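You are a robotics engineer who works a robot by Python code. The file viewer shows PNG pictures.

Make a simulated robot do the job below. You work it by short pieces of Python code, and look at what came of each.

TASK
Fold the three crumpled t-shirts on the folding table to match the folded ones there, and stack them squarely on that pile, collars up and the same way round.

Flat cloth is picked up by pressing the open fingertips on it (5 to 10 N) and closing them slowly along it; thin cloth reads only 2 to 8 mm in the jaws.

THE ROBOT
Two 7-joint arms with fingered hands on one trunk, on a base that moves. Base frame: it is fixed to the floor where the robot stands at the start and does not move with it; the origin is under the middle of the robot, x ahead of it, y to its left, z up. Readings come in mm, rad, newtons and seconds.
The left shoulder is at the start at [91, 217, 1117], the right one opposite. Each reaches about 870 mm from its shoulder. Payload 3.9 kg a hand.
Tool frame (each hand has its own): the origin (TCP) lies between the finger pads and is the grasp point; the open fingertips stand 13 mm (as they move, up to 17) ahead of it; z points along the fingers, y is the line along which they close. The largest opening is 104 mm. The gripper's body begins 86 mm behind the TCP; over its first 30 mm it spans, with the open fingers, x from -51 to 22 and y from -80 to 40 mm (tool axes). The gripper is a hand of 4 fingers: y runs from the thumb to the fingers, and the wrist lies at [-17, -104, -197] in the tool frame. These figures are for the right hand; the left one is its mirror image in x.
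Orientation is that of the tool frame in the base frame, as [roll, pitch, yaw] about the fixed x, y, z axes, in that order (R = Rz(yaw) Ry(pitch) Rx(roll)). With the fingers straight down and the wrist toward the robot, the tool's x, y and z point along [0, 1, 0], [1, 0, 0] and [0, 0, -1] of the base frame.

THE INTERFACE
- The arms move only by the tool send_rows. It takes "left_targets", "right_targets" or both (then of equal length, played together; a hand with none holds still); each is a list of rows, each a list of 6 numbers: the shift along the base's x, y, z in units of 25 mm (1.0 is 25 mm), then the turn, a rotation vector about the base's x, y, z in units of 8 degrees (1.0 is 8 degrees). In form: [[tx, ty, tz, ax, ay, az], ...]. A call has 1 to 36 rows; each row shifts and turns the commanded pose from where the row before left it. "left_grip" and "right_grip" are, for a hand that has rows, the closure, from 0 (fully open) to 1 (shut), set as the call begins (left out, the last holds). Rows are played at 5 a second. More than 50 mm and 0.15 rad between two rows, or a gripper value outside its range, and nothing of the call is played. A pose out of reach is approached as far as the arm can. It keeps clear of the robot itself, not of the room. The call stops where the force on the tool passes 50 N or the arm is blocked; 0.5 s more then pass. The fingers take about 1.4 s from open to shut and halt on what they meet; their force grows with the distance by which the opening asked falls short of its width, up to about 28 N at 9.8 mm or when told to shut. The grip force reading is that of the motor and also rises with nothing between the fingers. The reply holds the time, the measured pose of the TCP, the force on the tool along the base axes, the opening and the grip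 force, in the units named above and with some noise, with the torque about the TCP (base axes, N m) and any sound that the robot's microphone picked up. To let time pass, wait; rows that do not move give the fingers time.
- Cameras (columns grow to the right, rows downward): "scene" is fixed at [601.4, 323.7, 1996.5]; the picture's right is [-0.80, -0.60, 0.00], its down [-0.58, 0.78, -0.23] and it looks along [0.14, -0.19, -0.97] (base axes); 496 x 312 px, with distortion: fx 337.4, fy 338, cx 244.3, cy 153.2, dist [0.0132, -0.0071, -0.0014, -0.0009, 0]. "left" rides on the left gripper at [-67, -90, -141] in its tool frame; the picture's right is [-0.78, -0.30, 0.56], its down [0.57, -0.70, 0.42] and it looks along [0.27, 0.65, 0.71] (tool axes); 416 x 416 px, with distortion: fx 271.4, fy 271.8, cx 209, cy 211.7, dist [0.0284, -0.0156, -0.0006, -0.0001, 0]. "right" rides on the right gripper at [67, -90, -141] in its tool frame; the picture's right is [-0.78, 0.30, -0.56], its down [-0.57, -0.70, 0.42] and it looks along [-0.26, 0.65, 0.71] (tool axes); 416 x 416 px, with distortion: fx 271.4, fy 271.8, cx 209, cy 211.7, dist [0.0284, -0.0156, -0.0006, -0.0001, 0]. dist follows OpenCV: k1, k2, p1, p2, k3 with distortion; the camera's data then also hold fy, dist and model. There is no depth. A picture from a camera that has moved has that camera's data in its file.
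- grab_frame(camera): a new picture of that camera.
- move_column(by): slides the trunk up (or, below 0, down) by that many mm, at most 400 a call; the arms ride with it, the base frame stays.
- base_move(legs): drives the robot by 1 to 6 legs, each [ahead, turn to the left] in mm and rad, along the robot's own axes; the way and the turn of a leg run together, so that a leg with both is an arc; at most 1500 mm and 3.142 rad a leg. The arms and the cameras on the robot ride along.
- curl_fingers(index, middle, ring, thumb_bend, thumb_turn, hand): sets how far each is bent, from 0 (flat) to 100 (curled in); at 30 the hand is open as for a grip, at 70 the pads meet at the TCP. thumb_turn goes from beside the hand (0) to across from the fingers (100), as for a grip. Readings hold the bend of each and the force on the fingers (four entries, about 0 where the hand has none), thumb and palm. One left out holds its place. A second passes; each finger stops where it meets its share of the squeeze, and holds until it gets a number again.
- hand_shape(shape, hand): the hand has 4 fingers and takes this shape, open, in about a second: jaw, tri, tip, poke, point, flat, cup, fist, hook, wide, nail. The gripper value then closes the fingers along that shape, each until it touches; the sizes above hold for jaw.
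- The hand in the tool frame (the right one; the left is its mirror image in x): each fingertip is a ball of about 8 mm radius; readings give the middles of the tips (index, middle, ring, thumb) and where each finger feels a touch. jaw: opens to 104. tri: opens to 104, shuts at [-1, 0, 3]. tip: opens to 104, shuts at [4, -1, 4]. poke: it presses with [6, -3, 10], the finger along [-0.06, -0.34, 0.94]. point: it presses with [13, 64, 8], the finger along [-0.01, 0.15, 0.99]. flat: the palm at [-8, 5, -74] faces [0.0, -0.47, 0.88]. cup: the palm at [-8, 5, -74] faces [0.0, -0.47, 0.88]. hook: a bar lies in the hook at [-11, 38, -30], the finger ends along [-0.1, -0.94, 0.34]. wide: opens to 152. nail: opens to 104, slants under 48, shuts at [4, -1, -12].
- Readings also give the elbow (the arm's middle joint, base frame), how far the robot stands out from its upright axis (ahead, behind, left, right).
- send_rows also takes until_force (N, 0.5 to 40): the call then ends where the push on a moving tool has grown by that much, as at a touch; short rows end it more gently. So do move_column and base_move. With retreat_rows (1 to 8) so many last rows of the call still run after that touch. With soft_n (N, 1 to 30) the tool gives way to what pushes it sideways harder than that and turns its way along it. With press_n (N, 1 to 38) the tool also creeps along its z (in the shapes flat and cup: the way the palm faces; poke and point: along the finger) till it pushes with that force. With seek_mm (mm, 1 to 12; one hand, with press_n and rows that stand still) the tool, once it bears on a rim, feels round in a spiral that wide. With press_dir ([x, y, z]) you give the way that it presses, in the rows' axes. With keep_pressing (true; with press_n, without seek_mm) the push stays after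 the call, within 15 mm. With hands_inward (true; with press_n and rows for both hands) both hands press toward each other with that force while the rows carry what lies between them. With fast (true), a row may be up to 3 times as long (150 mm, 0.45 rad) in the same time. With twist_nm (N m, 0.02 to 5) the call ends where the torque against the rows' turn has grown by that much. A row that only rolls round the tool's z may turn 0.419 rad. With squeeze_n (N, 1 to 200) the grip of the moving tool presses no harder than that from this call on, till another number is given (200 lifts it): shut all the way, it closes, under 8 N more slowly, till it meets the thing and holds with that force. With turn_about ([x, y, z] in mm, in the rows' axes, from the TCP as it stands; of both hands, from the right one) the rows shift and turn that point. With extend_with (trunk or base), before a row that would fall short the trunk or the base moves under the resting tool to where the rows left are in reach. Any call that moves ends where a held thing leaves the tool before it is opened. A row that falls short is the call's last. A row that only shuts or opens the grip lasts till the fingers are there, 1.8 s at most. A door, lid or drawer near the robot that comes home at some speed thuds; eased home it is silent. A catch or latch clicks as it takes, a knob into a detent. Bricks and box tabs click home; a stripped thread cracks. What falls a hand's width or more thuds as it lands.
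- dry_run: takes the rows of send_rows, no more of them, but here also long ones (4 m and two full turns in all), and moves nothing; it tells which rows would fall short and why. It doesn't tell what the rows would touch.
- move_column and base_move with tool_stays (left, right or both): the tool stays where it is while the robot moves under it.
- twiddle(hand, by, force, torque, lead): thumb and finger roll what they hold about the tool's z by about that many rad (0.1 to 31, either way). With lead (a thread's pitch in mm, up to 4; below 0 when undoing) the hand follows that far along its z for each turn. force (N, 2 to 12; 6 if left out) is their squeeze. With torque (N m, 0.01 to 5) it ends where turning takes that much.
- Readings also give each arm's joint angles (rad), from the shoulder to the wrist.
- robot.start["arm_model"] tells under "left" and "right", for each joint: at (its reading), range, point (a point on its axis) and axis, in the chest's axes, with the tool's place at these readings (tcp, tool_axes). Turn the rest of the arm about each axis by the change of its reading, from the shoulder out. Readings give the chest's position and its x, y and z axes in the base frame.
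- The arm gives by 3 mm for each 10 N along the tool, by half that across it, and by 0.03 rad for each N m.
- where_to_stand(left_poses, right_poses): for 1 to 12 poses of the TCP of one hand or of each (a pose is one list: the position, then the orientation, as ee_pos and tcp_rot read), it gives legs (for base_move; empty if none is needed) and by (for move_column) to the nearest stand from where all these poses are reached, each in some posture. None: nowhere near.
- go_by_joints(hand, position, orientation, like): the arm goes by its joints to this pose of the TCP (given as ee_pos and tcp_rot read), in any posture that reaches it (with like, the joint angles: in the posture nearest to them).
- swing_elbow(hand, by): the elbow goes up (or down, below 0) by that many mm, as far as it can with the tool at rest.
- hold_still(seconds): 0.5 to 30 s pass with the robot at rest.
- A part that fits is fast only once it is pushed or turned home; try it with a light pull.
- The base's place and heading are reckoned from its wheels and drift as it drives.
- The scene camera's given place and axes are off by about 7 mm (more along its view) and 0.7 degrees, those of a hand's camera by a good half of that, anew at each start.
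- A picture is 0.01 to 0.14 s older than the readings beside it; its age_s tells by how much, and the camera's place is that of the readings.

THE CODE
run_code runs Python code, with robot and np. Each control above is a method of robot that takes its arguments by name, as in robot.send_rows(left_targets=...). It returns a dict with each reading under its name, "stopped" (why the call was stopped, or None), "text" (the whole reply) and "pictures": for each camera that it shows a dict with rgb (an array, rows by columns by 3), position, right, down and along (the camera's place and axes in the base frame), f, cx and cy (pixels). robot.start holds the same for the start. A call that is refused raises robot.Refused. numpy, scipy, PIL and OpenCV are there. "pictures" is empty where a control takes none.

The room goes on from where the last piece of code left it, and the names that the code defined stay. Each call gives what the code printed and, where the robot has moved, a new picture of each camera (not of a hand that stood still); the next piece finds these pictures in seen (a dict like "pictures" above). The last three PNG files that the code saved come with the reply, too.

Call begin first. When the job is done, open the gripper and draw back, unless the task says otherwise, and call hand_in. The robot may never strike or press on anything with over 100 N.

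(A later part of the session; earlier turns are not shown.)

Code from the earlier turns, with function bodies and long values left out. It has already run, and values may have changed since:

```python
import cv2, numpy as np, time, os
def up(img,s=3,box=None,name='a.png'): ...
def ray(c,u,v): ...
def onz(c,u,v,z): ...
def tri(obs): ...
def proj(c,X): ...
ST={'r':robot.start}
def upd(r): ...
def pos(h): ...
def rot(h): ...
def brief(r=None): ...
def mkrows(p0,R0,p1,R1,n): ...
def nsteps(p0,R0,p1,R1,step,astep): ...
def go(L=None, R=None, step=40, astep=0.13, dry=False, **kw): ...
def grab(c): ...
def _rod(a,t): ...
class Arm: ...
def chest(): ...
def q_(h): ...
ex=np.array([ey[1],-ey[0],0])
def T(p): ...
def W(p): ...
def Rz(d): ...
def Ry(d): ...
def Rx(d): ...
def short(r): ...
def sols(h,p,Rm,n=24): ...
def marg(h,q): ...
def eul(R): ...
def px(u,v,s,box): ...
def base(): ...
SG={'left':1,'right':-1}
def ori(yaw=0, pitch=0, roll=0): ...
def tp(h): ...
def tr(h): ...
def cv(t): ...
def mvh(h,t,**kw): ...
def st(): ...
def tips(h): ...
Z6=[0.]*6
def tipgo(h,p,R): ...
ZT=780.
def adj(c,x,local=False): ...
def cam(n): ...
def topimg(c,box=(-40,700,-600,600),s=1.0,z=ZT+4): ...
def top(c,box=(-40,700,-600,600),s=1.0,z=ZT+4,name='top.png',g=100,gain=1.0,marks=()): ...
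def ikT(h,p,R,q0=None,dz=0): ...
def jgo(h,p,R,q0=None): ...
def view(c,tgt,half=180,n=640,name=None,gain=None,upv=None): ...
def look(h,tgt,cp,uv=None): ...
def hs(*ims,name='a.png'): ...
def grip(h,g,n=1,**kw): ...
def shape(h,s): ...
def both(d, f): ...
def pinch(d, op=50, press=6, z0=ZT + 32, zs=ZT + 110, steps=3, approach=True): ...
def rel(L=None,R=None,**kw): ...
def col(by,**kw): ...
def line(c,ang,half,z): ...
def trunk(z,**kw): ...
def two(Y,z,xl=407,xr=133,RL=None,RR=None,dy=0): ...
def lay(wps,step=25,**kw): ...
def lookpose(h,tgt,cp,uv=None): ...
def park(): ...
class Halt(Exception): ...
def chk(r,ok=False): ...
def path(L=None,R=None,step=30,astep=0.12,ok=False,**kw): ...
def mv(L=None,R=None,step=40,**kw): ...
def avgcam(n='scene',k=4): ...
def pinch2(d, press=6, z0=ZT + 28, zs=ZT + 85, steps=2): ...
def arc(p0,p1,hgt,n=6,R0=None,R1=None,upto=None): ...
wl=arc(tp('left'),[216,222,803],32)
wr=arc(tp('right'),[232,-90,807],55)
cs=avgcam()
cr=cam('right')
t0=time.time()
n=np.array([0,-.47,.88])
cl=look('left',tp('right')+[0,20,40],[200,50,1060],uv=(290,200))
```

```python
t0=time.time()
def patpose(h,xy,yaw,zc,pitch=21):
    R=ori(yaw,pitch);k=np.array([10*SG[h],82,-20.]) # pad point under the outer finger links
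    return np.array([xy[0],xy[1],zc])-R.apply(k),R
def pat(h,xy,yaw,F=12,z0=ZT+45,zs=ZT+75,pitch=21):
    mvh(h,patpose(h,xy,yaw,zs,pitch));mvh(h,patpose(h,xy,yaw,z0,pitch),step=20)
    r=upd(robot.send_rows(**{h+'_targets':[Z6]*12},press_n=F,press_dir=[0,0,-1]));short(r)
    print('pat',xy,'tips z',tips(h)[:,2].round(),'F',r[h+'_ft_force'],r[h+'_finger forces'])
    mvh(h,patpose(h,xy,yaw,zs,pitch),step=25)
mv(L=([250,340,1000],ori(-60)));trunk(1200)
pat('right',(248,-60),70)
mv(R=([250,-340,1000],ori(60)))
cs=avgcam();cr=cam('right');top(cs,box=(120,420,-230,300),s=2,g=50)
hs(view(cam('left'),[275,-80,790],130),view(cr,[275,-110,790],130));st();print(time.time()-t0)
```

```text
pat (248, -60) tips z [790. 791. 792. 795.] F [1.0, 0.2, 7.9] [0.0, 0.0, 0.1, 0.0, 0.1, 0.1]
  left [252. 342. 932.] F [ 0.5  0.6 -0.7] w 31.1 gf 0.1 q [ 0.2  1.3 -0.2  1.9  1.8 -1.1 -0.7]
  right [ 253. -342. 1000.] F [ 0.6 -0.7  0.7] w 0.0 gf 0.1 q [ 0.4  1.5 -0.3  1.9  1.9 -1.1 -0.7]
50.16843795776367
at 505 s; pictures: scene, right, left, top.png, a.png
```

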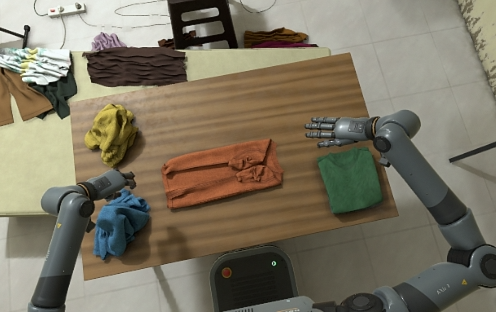

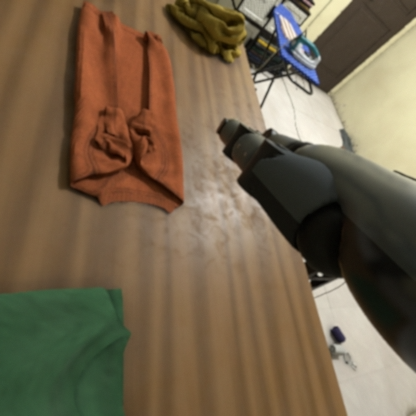

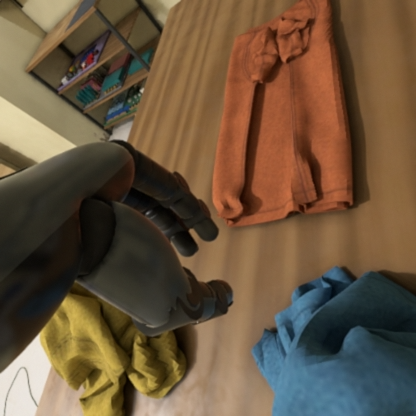

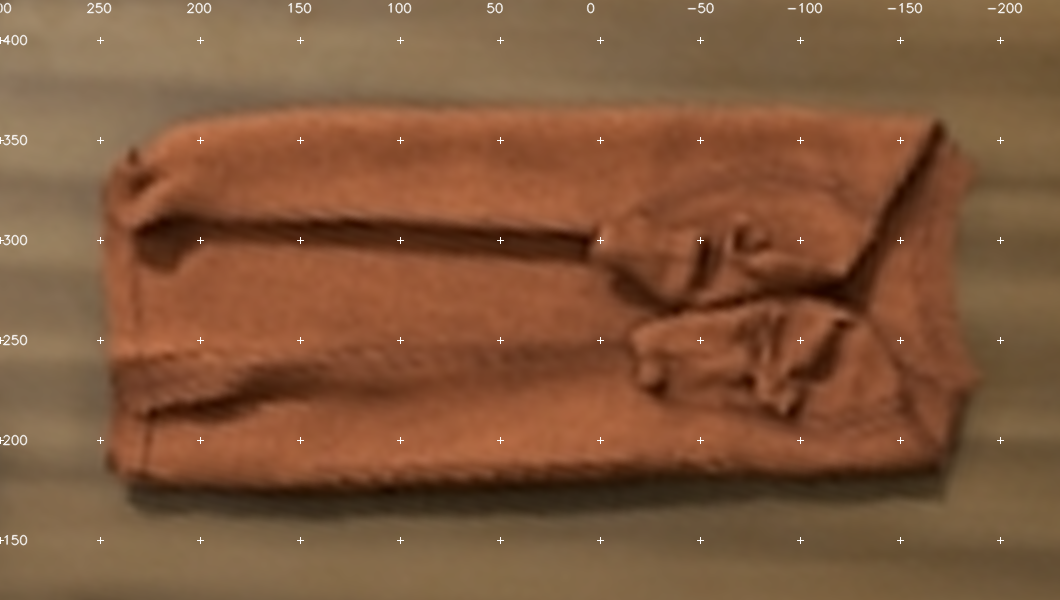

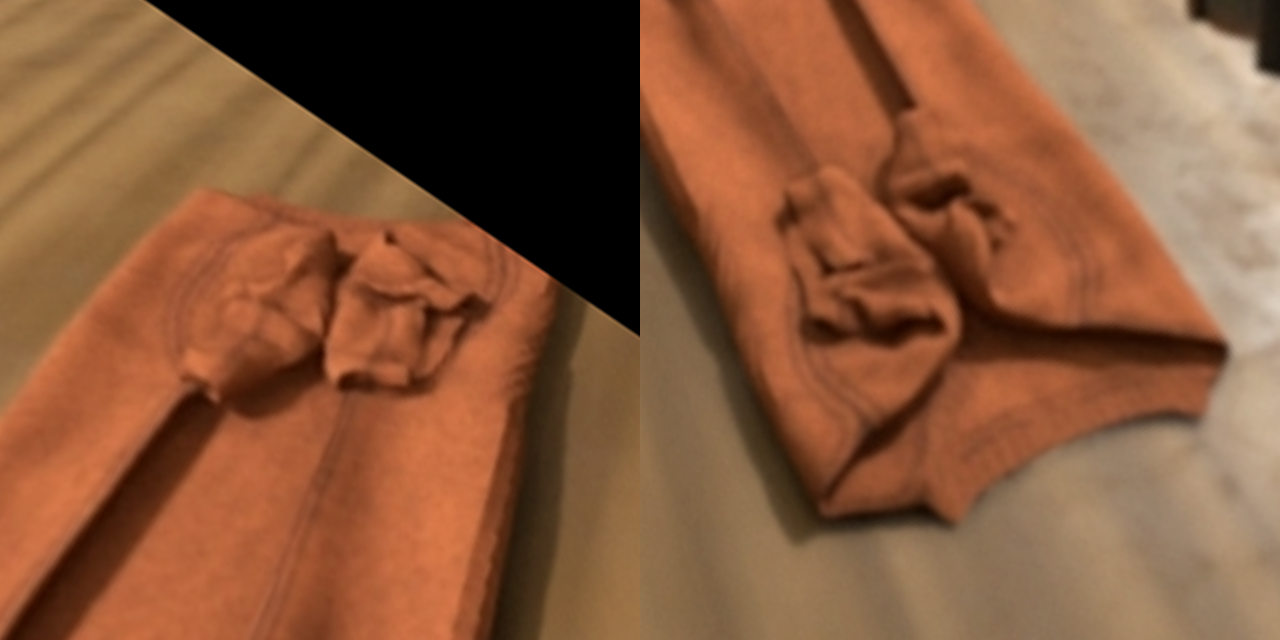

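```python
t0=time.time()
shape('right','tri')
mv(L=([230,200,960],ori(-65)));trunk(1170,tool_stays='both')
pinch2({'left':dict(p=(207,-163),R=ori(-68),op=32,sh=(0,8)),'right':dict(p=(345,-160),R=ori(62),op=32,sh=(0,8))},z0=ZT+35,zs=ZT+100)
rel(L=[0,-35,12],R=[0,-35,12],step=15)
pl,pr=tp('left'),tp('right')
wl=arc(pl,[200,165,815],130,n=8);wr=arc(pr,[pr[0]-pl[0]+200,165,815],130,n=8)
path(L=wl[:4],R=wr[:4],step=22);c0=cam('scene')
path(L=wl[4:7],R=wr[4:7],step=20);st()
top(cam('scene'),box=(120,420,-230,300),s=2,g=50)
hs(view(cam('left'),tp('left')-[0,0,30],130),view(cam('right'),tp('right')-[0,0,30],130));print(time.time()-t0)
```

```text
pressed {'left': [208.0, -163.0, 797.0], 'right': [346.0, -161.0, 796.0]}
shut {'left': ([206.0, -156.0, 794.0], 2.0, 27.8), 'right': ([346.0, -154.0, 794.0], 1.0, 27.7)}
  left [202. 150. 865.] F [-0.5  0.7 -0.3] w 0.1 gf 28.1 q [ 0.3  1.2 -0.5  2.2  1.3 -1.  -0.3]
  right [337. 152. 862.] F [-0.5  0.9 -0.8] w 0.2 gf 27.8 q [ 1.1  0.2 -1.1  1.3  1.  -1.   0.1]
211.6566641330719
at 526 s; pictures: scene, right, left, top.png, a.png
```

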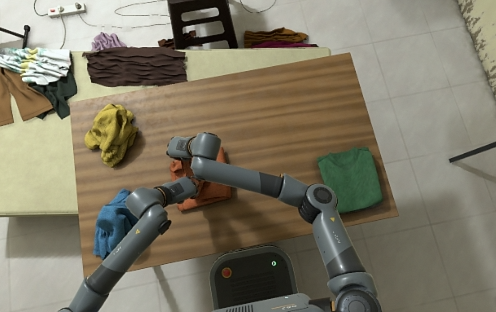

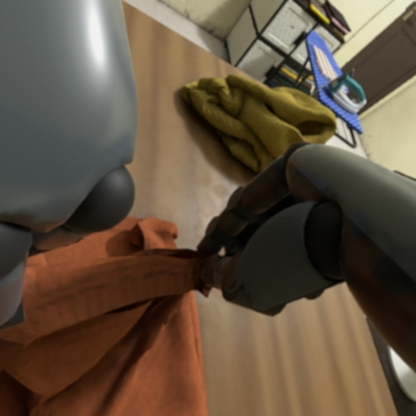

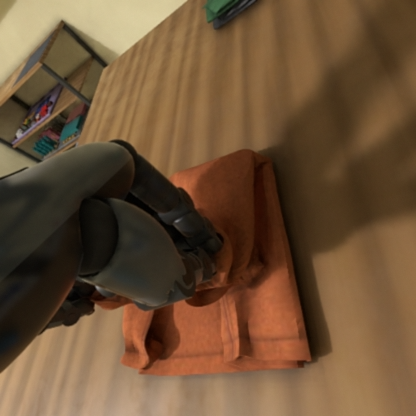

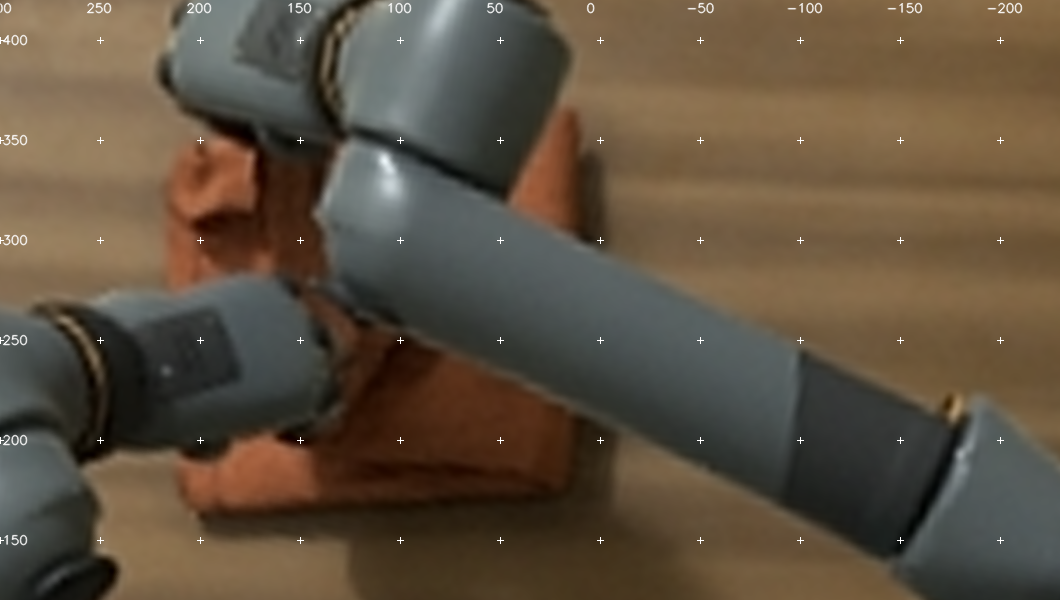

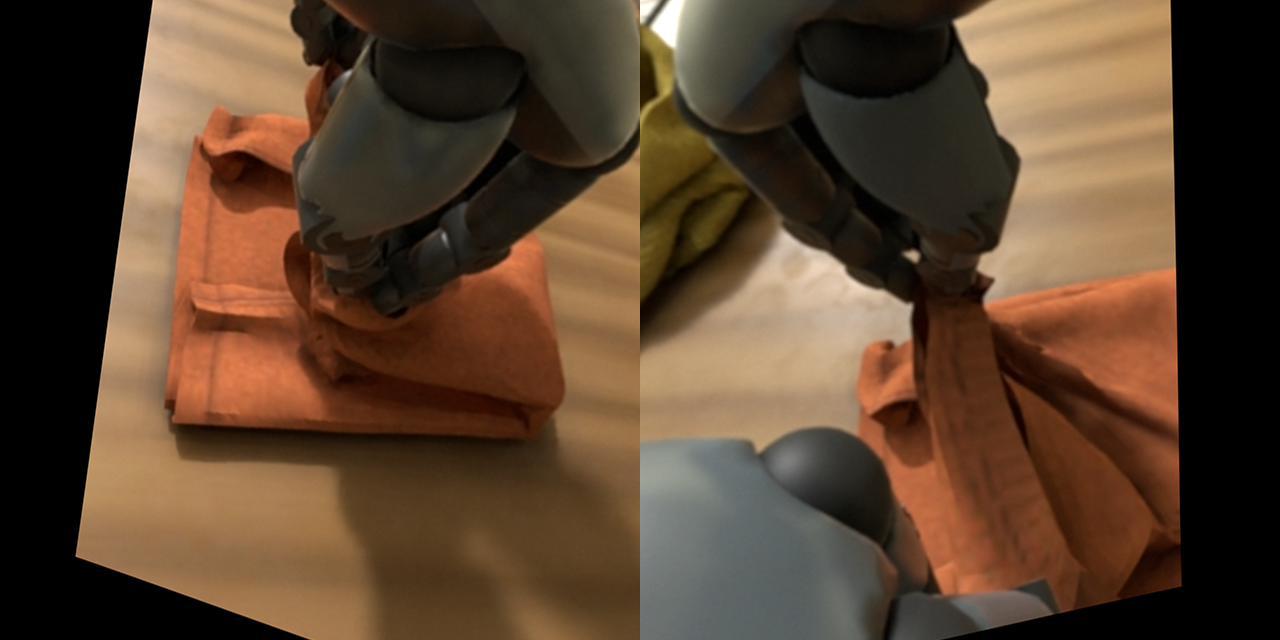

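```python
t0=time.time()
path(L=[([197,172,835],None),([196,180,806],None)],R=[([337,174,835],None),([337,182,806],None)],step=12);st()
grip('both',0.72);rel(L=[0,25,1],R=[0,25,1],step=10);rel(L=[0,10,100],R=[0,10,100],step=25)
mv(L=([220,300,1000],ori(-60)),R=([230,-120,980],ori(60)))
cs=avgcam();cl=cam('left');cr=cam('right');top(cs,box=(120,420,-60,300),s=2.5,g=50,z=795)
hs(view(cl,[265,110,790],150),view(cr,[265,110,790],150));st();print(time.time()-t0)
```

```text
left [196. 181. 805.] F [ 0.6 -0.4  1.2] w 0.1 gf 27.9 q [ 0.2  1.1 -0.5  2.2  1.3 -0.9 -0.5]
  right [337. 181. 807.] F [ 0.3 -0.4  1.4] w 0.2 gf 27.6 q [ 1.1  0.1 -1.1  1.1  1.  -0.9  0. ]
  left [ 219.  299. 1003.] F [-0.5  0.5  0.2] w 31.1 gf 0.1 q [ 0.1  1.5  0.1  2.1  1.9 -1.2 -0.5]
  right [ 230. -120.  979.] F [-0.  -0.7  0.4] w 29.2 gf 0.0 q [ 0.7  1.1 -0.6  2.2  1.4 -1.2  0. ]
91.62011408805847
at 534 s; pictures: scene, right, left, top.png, a.png
```

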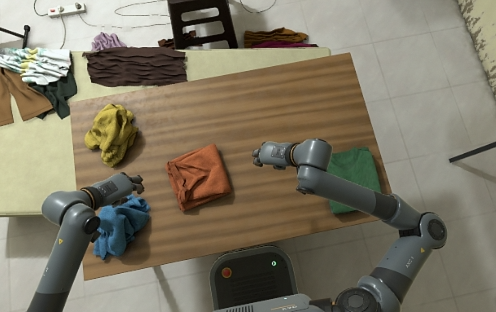

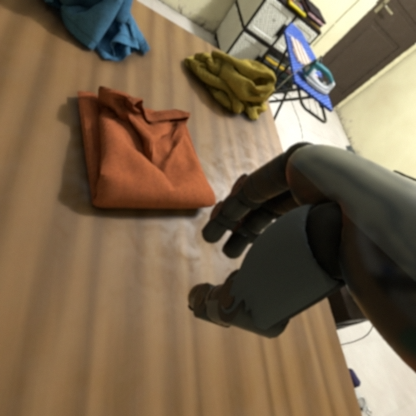

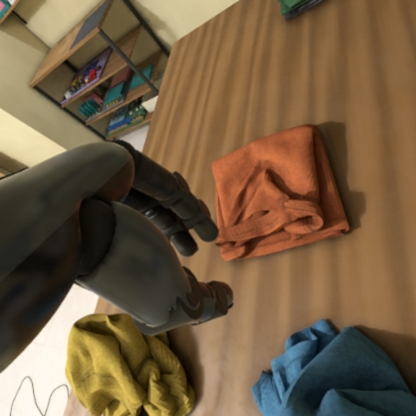

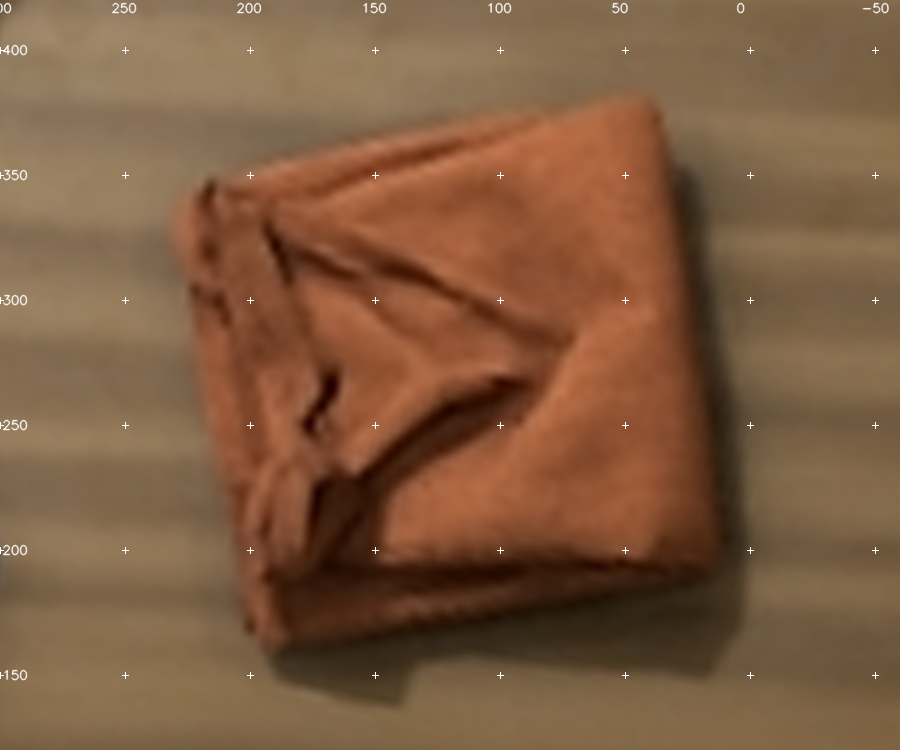

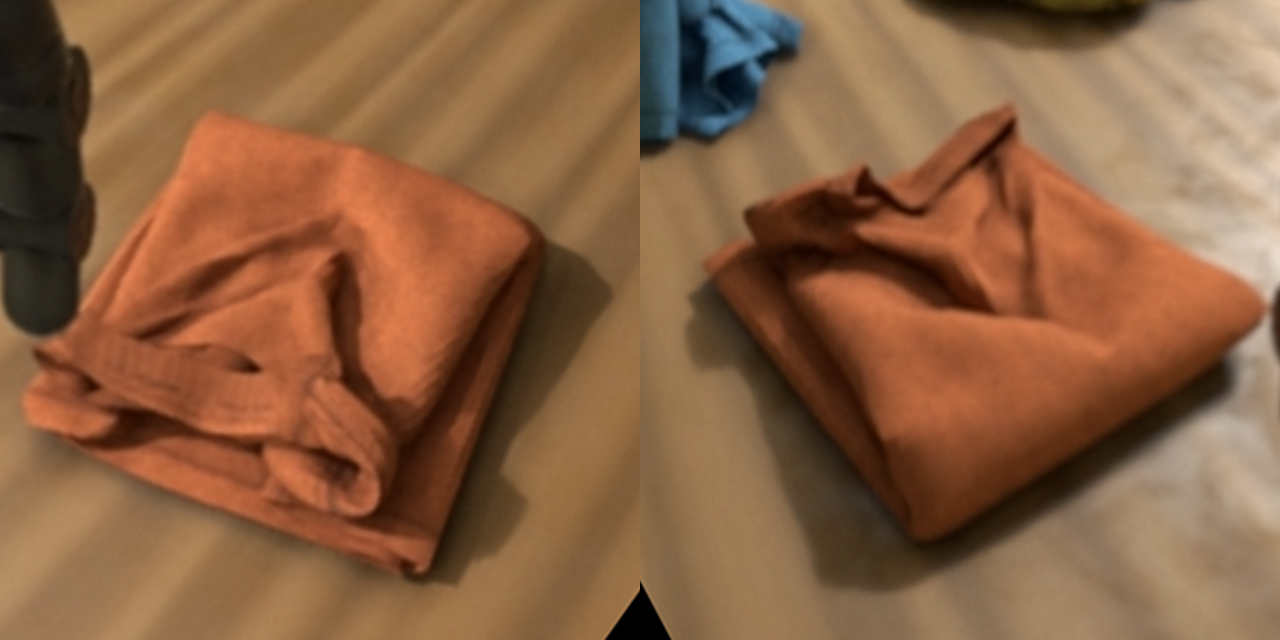

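```python
t0=time.time()
mv(R=([230,-250,1000],ori(60)))
c1=look('left',[260,140,805],[230,230,1070],uv=(300,200));st()
c2=look('left',[260,160,805],[260,370,1000],uv=(300,200));st()
hs(view(c1,[262,130,805],125,upv=ex),view(c2,[262,150,805],125));print(time.time()-t0)
```

```text
  left [275. 238. 897.] F [-0.3  0.6  0.2] w 31.1 gf 0.0 q [ 0.5  1.1 -0.5  1.9  1.4 -1.4  0.3]
  right [ 230. -250. 1002.] F [ 0.3 -0.5 -0.5] w 29.2 gf 0.1 q [ 0.4  1.4 -0.2  2.1  1.8 -1.2 -0.4]
  left [268. 322. 900.] F [-0.4 -0.4  0.7] w 31.1 gf 0.1 q [ 0.5  1.1 -0.3  1.5  1.8 -1.5  0.1]
  right [ 231. -250. 1002.] F [-0.4 -0.3 -0.5] w 29.2 gf 0.0 q [ 0.4  1.4 -0.2  2.1  1.8 -1.2 -0.3]
9.150929927825928
at 538 s; pictures: scene, right, left, a.png
```

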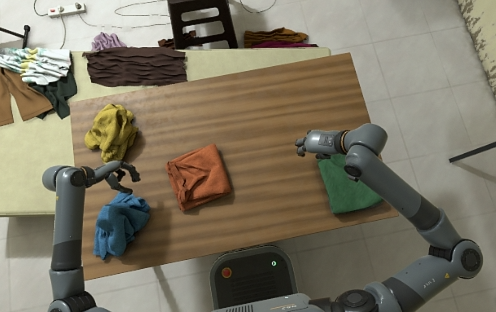

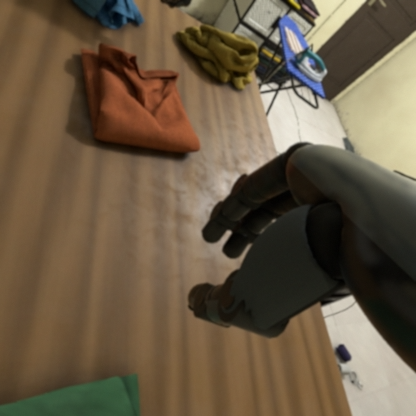

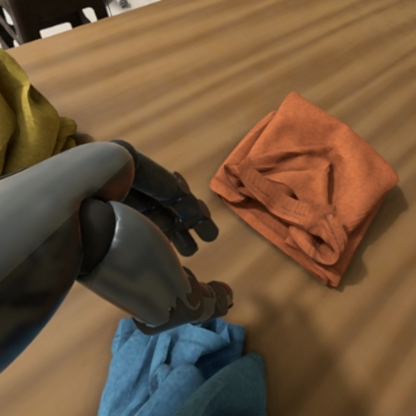

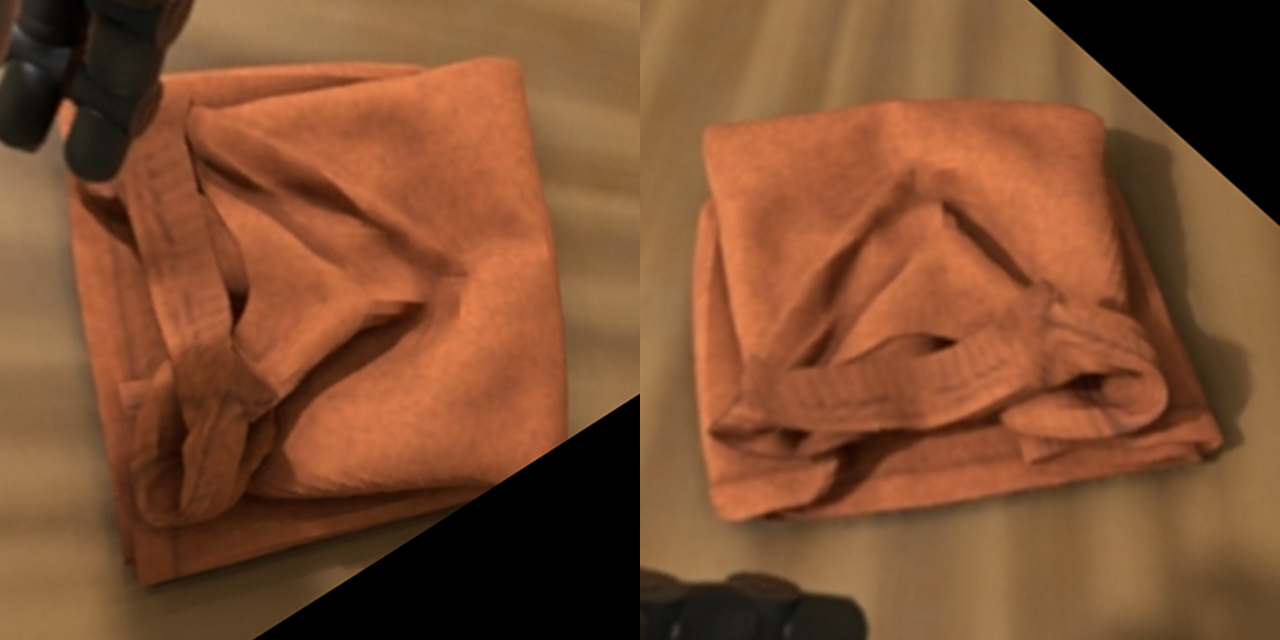

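```python
t0=time.time()
def pin(h,xy,R,F=5,z0=ZT+35,zs=ZT+100):
    mvh(h,([*xy,zs],R),**{h+'_grip':0.93});mvh(h,([*xy,z0],R),step=20)
    r=upd(robot.send_rows(**{h+'_targets':[Z6]*9},press_n=F,keep_pressing=True));short(r);print('pin',tp(h).round())
def tippose(h,xyz,yaw,pitch):
    R=ori(yaw,pitch);k=np.array([11*SG[h],100,-16.]);return np.array(xyz,float)-R.apply(k),R
def stroke(h,pts,yaw,pitch=-12,step=14,up=70):
    p0=np.array(pts[0],float);p1=np.array(pts[-1],float)
    mvh(h,tippose(h,p0+[0,0,up],yaw,pitch))
    path(**{('L' if h=='left' else 'R'):[tippose(h,p,yaw,pitch) for p in pts]+[tippose(h,p1+[0,0,up],yaw,pitch)]},step=step)
mv(L=([250,260,960],ori(-80)));shape('left','flat')
pin('right',(285,42),ori(60))
stroke('left',[(268,82,796),(255,150,796),(243,225,795)],-88)
mv(L=([240,300,1000],ori(-70)));st()
cl=cam('left');hs(view(cl,[262,130,805],140),view(cam('scene'),[262,130,805],140,upv=ex));print(time.time()-t0)
```

```text
pin [287.  42. 799.]
  left [ 239.  301. 1000.] F [-0.6  0.3 -0.1] w 0.1 gf 0.1 q [ 0.3  1.3 -0.   2.   1.9 -1.4 -0.7]
  right [286.  42. 797.] F [-0.   1.1  4.3] w 4.4 gf 0.6 q [ 0.8  0.5 -1.   1.7  0.9 -1.   0.1]
144.6202998161316
at 555 s; pictures: scene, right, left, a.png
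```

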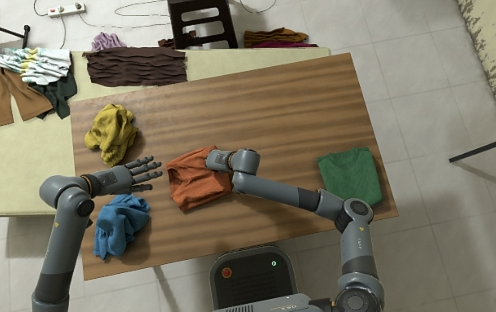

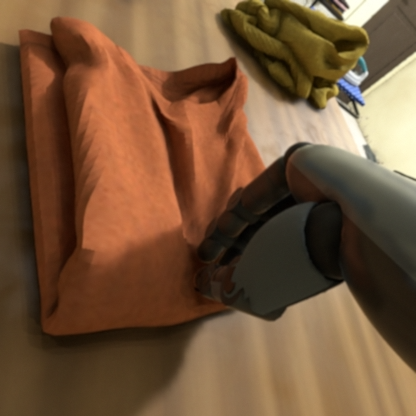

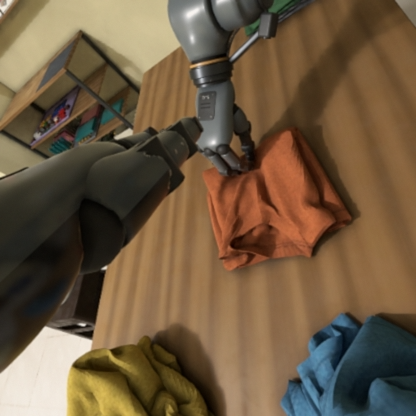

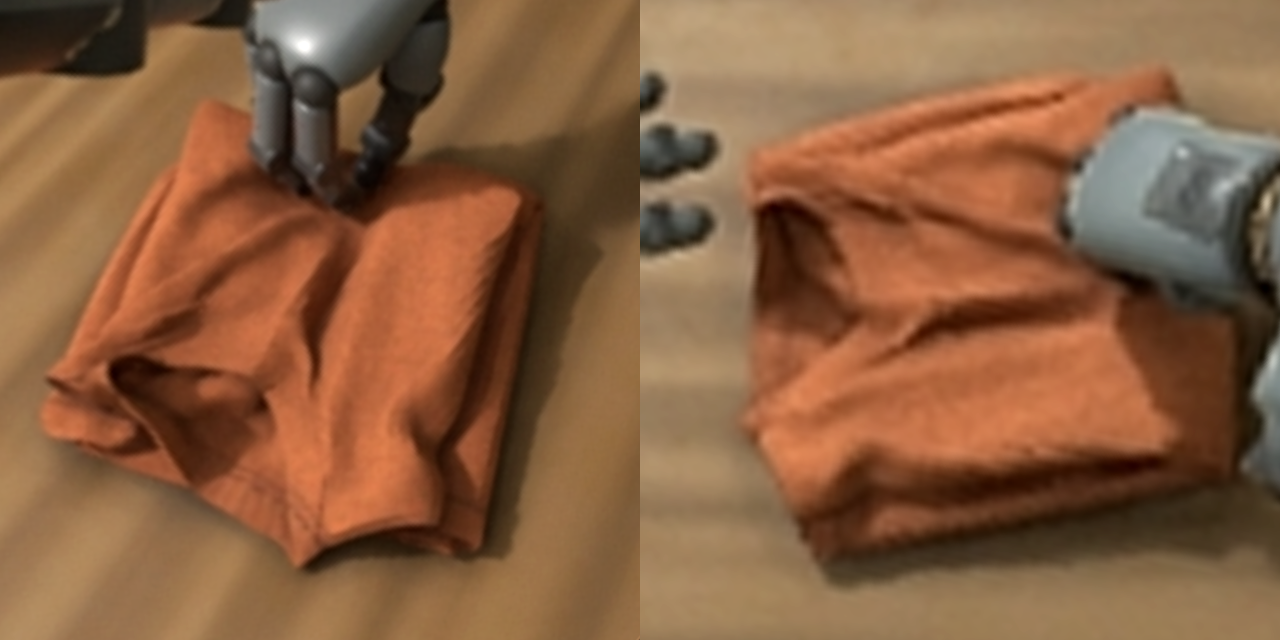

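```python
t0=time.time()
stroke('left',[(310,95,797),(320,160,796),(328,232,795)],-95)
stroke('left',[(235,85,797),(210,150,796),(190,215,795)],-80)
mv(L=([240,300,1000],ori(-70)))
rel(R=[0,0,90],step=20);mv(R=([230,-150,1000],ori(60)));st()
cl=cam('left');cr=cam('right');hs(view(cl,[262,130,805],140),view(cr,[262,130,805],140));top(avgcam(),box=(120,420,-60,300),s=2.5,g=50,z=795);print(time.time()-t0)
```

```text
left [ 241.  299. 1003.] F [ 0.4 -0.2  0. ] w 0.1 gf 0.1 q [ 0.4  1.5 -0.1  2.   2.  -1.3 -0.7]
  right [ 231. -152. 1001.] F [-0.1 -0.5 -0.8] w 6.7 gf 0.1 q [ 0.6  1.2 -0.4  2.2  1.5 -1.2 -0.1]
209.3839237689972
at 572 s; pictures: scene, right, a.png, top.png
```

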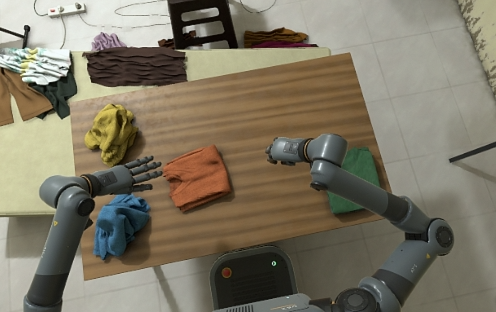

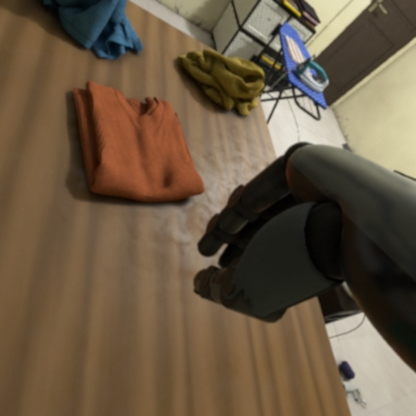

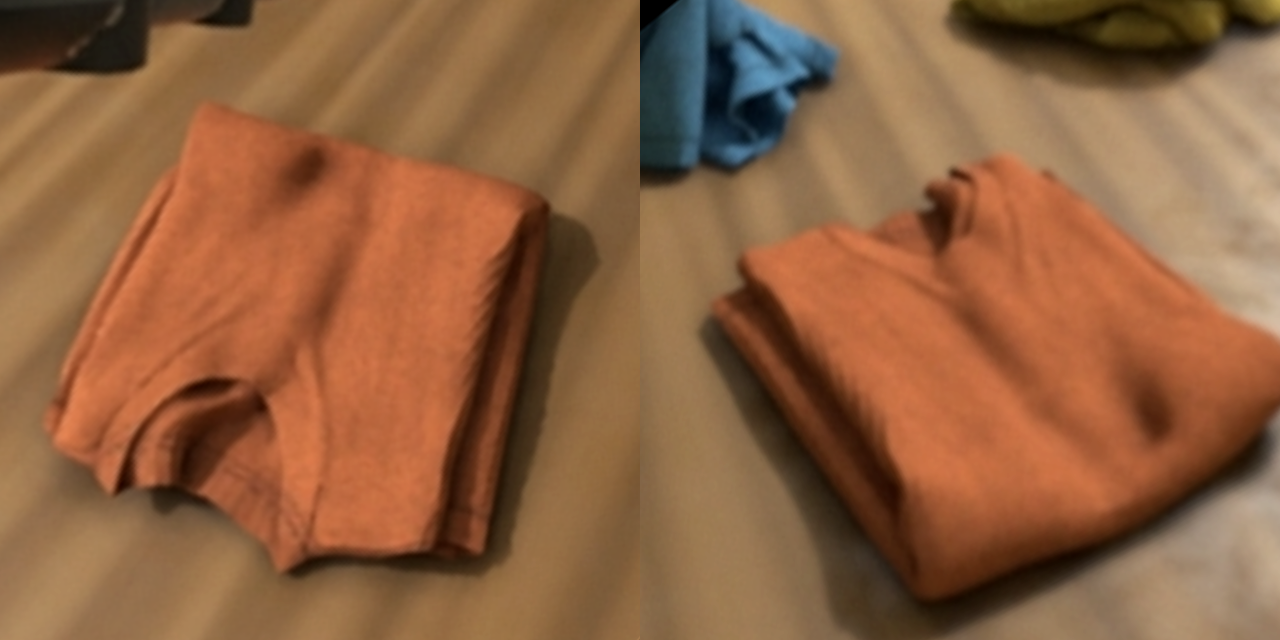

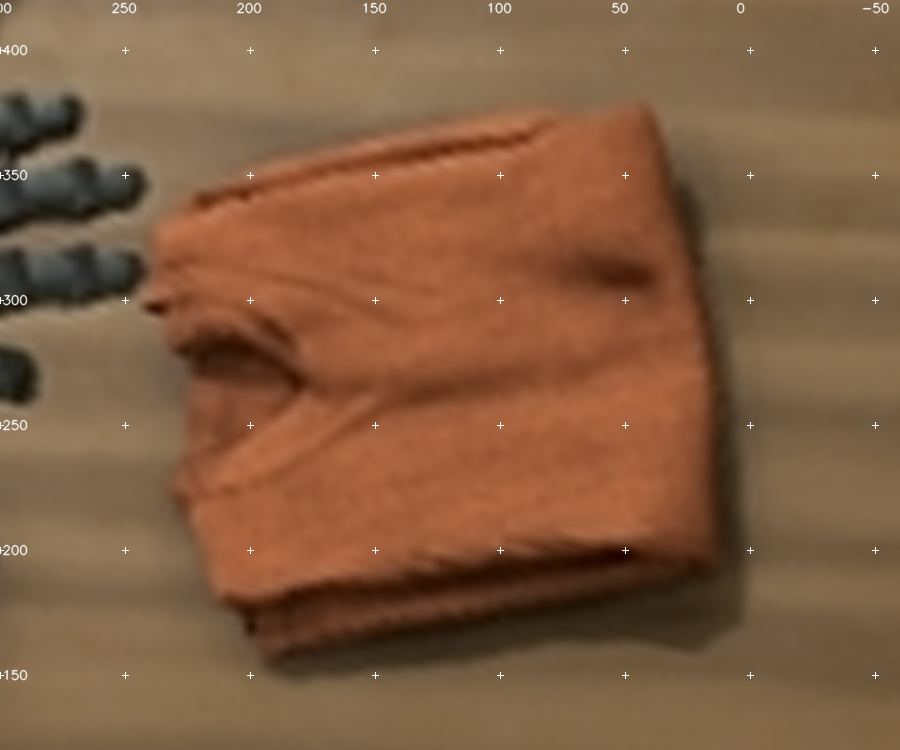

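```python
t0=time.time()
mv(L=([200,280,980],ori(-70)))
pin('right',(325,205),ori(62),F=4)
stroke('left',[(232,195,796),(200,190,796),(175,186,797)],-62,pitch=-20,up=60)
mv(L=([240,300,1000],ori(-70)))
rel(R=[0,0,90],step=20);mv(R=([230,-150,1000],ori(60)));shape('left','tri')
cs=avgcam();top(cs,box=(120,420,-60,300),s=2.5,g=50,z=797)
for p,z in(([250,-337],1010),([65,-337],840)):
    for R in(ori(-45),ori(-60,15),ori(-90),ori(-80,20)):
        q,e=ikT('left',[*p,z],R);print(p,q.round(2),round(e))
for p,z in(([250,-477],1010),([65,-477],840)):
    for R in(ori(0),ori(-30),ori(20)):
        q,e=ikT('right',[*p,z],R);print('R',p,q.round(2),round(e))
print(time.time()-t0,chest()[0])
```

```text
pin [324. 209. 802.]
[250, -337] [ 1.42 -0.21 -0.91  1.08  0.71 -1.31  0.65] 0
[250, -337] [ 1.21 -0.07 -0.94  1.36  0.65 -1.05  0.46] 0
[250, -337] [ 1.56 -0.25 -0.72  0.75  1.25 -1.24 -0.41] 0
[250, -337] [ 1.2  -0.03 -0.85  1.31  1.04 -0.92 -0.07] 0
[65, -337] [ 0.87 -0.25 -1.36  1.46  0.24 -1.36  1.01] 0
[65, -337] [ 0.67 -0.1  -1.37  1.61  0.04 -1.03  0.77] 0
[65, -337] [ 0.9  -0.18 -1.19  1.46  0.76 -1.14  0.05] 0
[65, -337] [ 0.63 -0.03 -1.27  1.66  0.38 -0.81  0.25] 0
R [250, -477] [ 0.12  1.03  0.32  1.97  1.04 -1.51  0.2 ] 0
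R [250, -477] [ 0.13  1.08  0.17  2.05  0.74 -1.61  0.8 ] 0
R [250, -477] [ 0.15  1.09  0.34  1.85  1.31 -1.5  -0.17] 0
R [65, -477] [-0.58  0.5   0.54  2.34  0.87 -1.28 -0.15] 0
R [65, -477] [-0.62  0.49  0.35  2.41  0.37 -1.28  0.5 ] 0
R [65, -477] [-0.52  0.55  0.62  2.24  1.15 -1.39 -0.53] 0
142.99797320365906 [ 375.   538.6 1159.1]
at 590 s; pictures: scene, right, left, top.png
```

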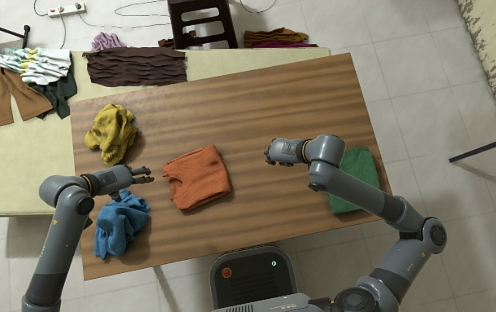

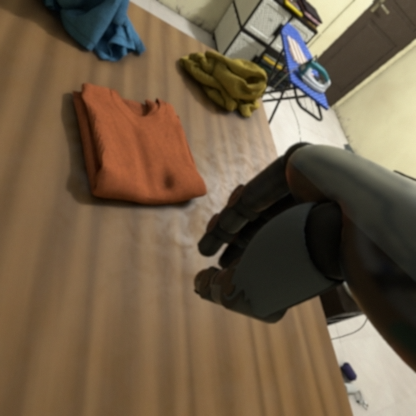

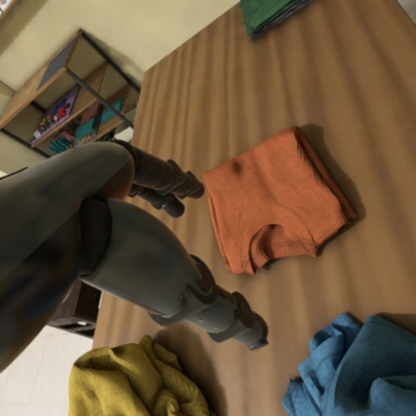

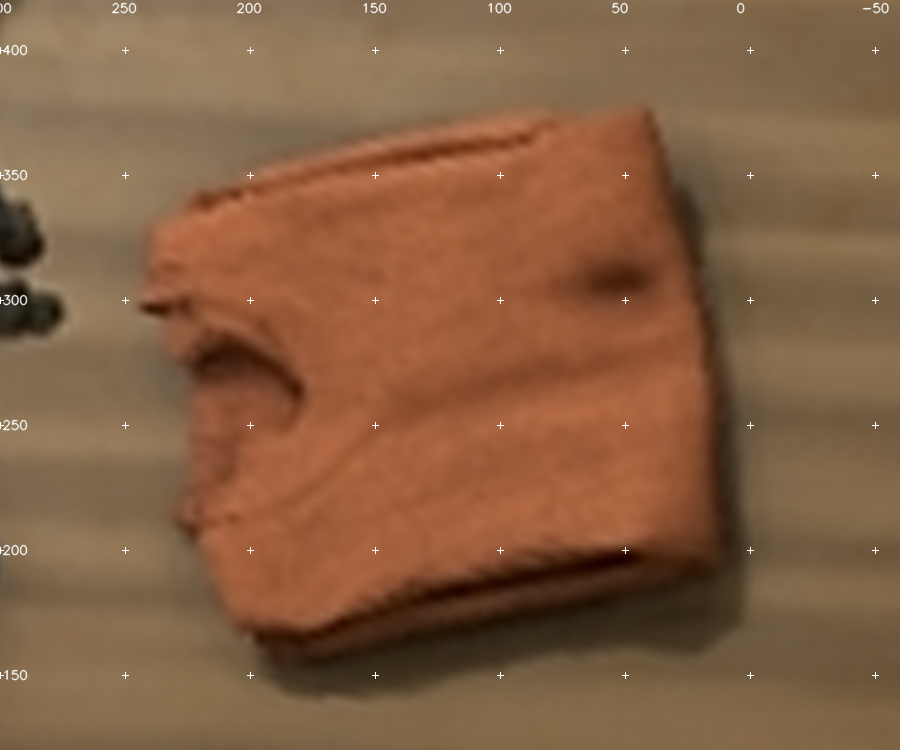

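```python
t0=time.time()
def u2(a): return np.array([np.cos(np.radians(a)),np.sin(np.radians(a))])
PA={'left':dict(p=(200,26),R=ori(48),op=38,sh=tuple(13*u2(48))),'right':dict(p=(350,42),R=ori(99),op=38,sh=tuple(13*u2(99)))}
for h,v in PA.items(): print(ikT(h,[*v['p'],795],v['R']))
mv(L=([200,80,930],ori(20)),R=([350,0,930],ori(90)))
pinch2(PA,z0=ZT+40,zs=ZT+100);st()
PL0,PR0=tp('left'),tp('right')
path(L=[(PL0+[-2,10,40],None),(PL0+[-8,50,120],None)],R=[(PR0+[-2,10,40],None),(PR0+[-8,50,120],None)],step=15);st()
hs(view(cam('left'),tp('left')-[0,0,40],130),view(cam('right'),tp('right')-[0,0,40],130));print(time.time()-t0)
```

```text
(array([ 0.35118268,  0.13715954, -0.94172153,  1.77572789, -0.29009709,
       -1.92713   ,  1.72729856]), np.float64(49.055623587947366))
(array([ 1.01976891,  0.17882399, -0.70598415,  0.92184223,  1.3593633 ,
       -1.31841109, -1.12533863]), np.float64(0.1515742036690506))
pressed {'left': [201.0, 27.0, 802.0], 'right': [348.0, 42.0, 802.0]}
shut {'left': ([209.0, 35.0, 799.0], 1.2, 28.0), 'right': ([347.0, 53.0, 801.0], 4.0, 27.7)}
  left [209.  35. 799.] F [ 0.3 -1.6  6.8] w 1.2 gf 28.0 q [ 1.2  0.6 -1.6  2.   0.8 -1.8  2.6]
  right [347.  53. 801.] F [-0.3 -1.6  6.7] w 4.0 gf 27.7 q [ 1.1  0.2 -0.9  0.9  1.5 -1.2 -1.1]
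  left [202.  87. 915.] F [-0.6  0.3 -0.4] w 0.0 gf 28.4 q [ 1.4  0.9 -1.5  2.3  1.  -1.9  2.5]
  right [339. 104. 916.] F [-0.2 -0.6 -0.7] w 2.3 gf 27.8 q [ 1.2  0.2 -0.8  1.1  1.5 -1.3 -0.9]
168.1558289527893
at 604 s; pictures: scene, right, left, a.png
```

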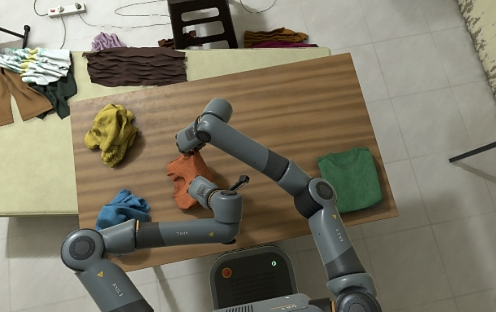

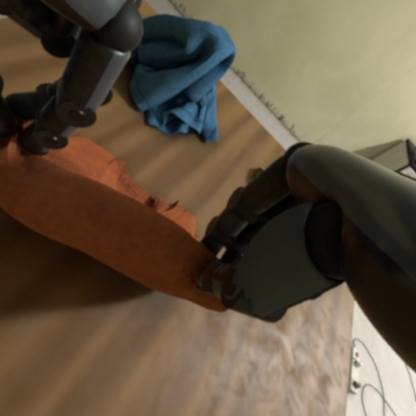

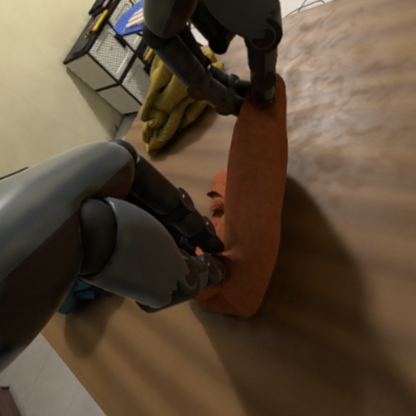

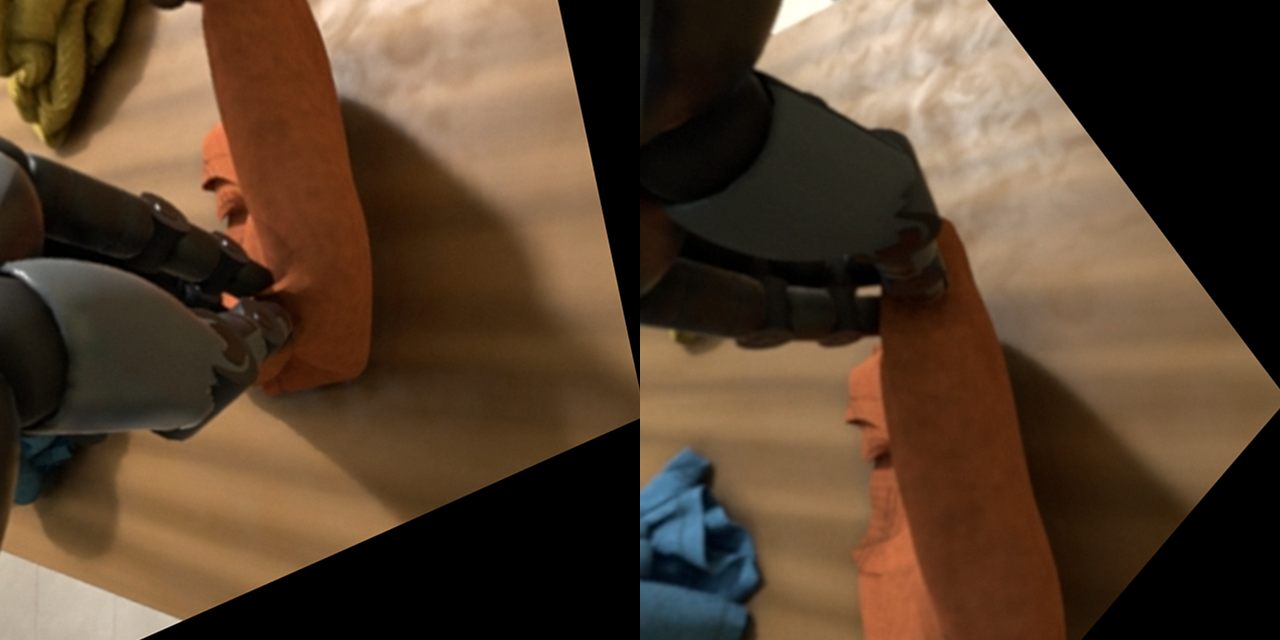

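```python
cs=avgcam();hs(view(cs,[270,130,860],150,upv=ex));cl=cam('left');up(cl['rgb'],4,box=(150,100,330,340),name='b.png')
print(ST['r']['left_fingertips'],ST['r']['right_fingertips'],ST['r']['left_finger forces'],ST['r']['right_finger forces'])
```

```text
[[-7.5, 9.4, 4.1], [10.4, 3.3, 1.6], [30.0, -5.2, -64.1], [-0.6, -7.5, 2.9]] [[8.2, 9.1, 3.6], [-10.9, 7.3, 3.9], [-30.6, -4.0, -64.3], [0.1, -9.0, 2.4]] [0.0, 0.0, 0.0, 0.0, 0.0, 0.1] [0.1, 0.0, 0.0, 0.0, 0.0, 0.0]
at 605 s; pictures: a.png, b.png
```

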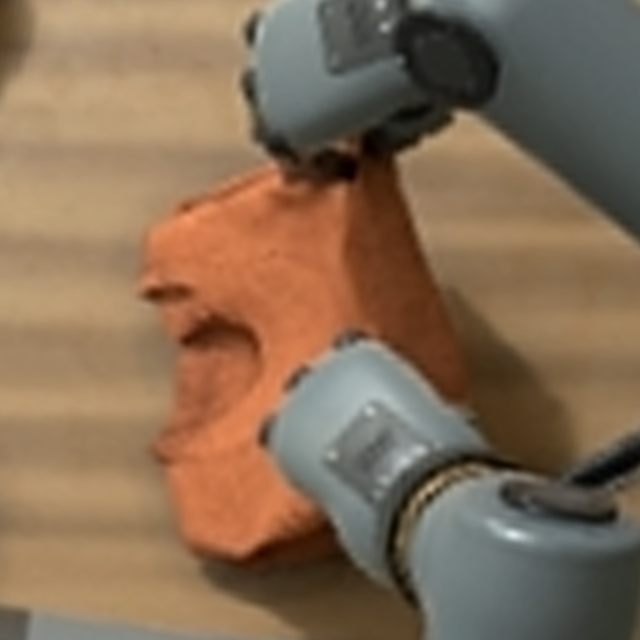

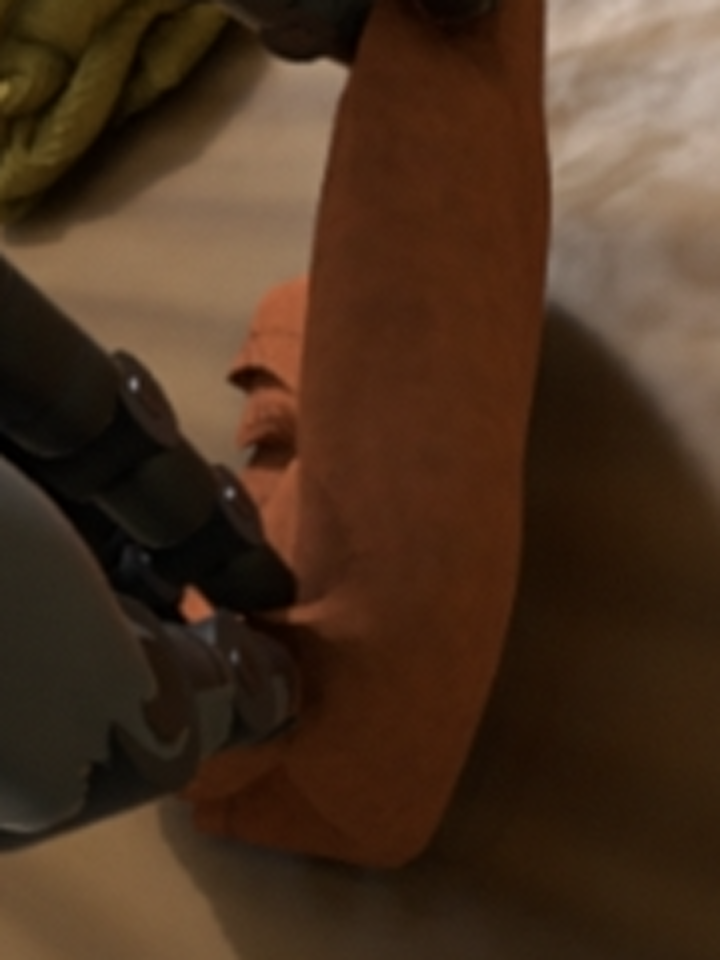

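```python
t0=time.time()
path(L=[(PL0+[-2,10,40],None),(PL0+[0,0,8],None)],R=[(PR0+[-2,10,40],None),(PR0+[0,0,8],None)],step=15)
c0=(PL0+PR0)/2;RL0,RR0=tr('left'),tr('right')
Lw=[];Rw=[];c=c0.copy();hd_=279.
for k in range(1,8):
    a=-99*k/7;c=c+np.r_[26*u2(279+a+7),0]+[9,0,0]
    Lw.append((c+Rz(a).apply(PL0-c0)+[0,0,8],Rz(a)*RL0));Rw.append((c+Rz(a).apply(PR0-c0)+[0,0,8],Rz(a)*RR0))
print(Lw[-1][0],Rw[-1][0])
path(L=Lw,R=Rw,step=15,astep=.09);st()
top(avgcam(),box=(80,480,-250,250),s=2,g=50,z=797);print(time.time()-t0)
```

```text
[238.12313954  -8.26949459 807.3       ] [ 234.87938969 -147.91733054  809.4       ]
  left [237. -10. 808.] F [-0.3  0.1  0.1] w 0.0 gf 28.3 q [ 1.5  0.9 -2.   2.   0.5 -0.4  1.3]
  right [ 234. -149.  811.] F [ 0.5  0.5 -0.3] w 0.0 gf 28.2 q [ 0.2  0.7 -0.7  2.1  0.1 -1.4  1. ]
150.44978976249695
at 612 s; pictures: scene, right, left, top.png
```

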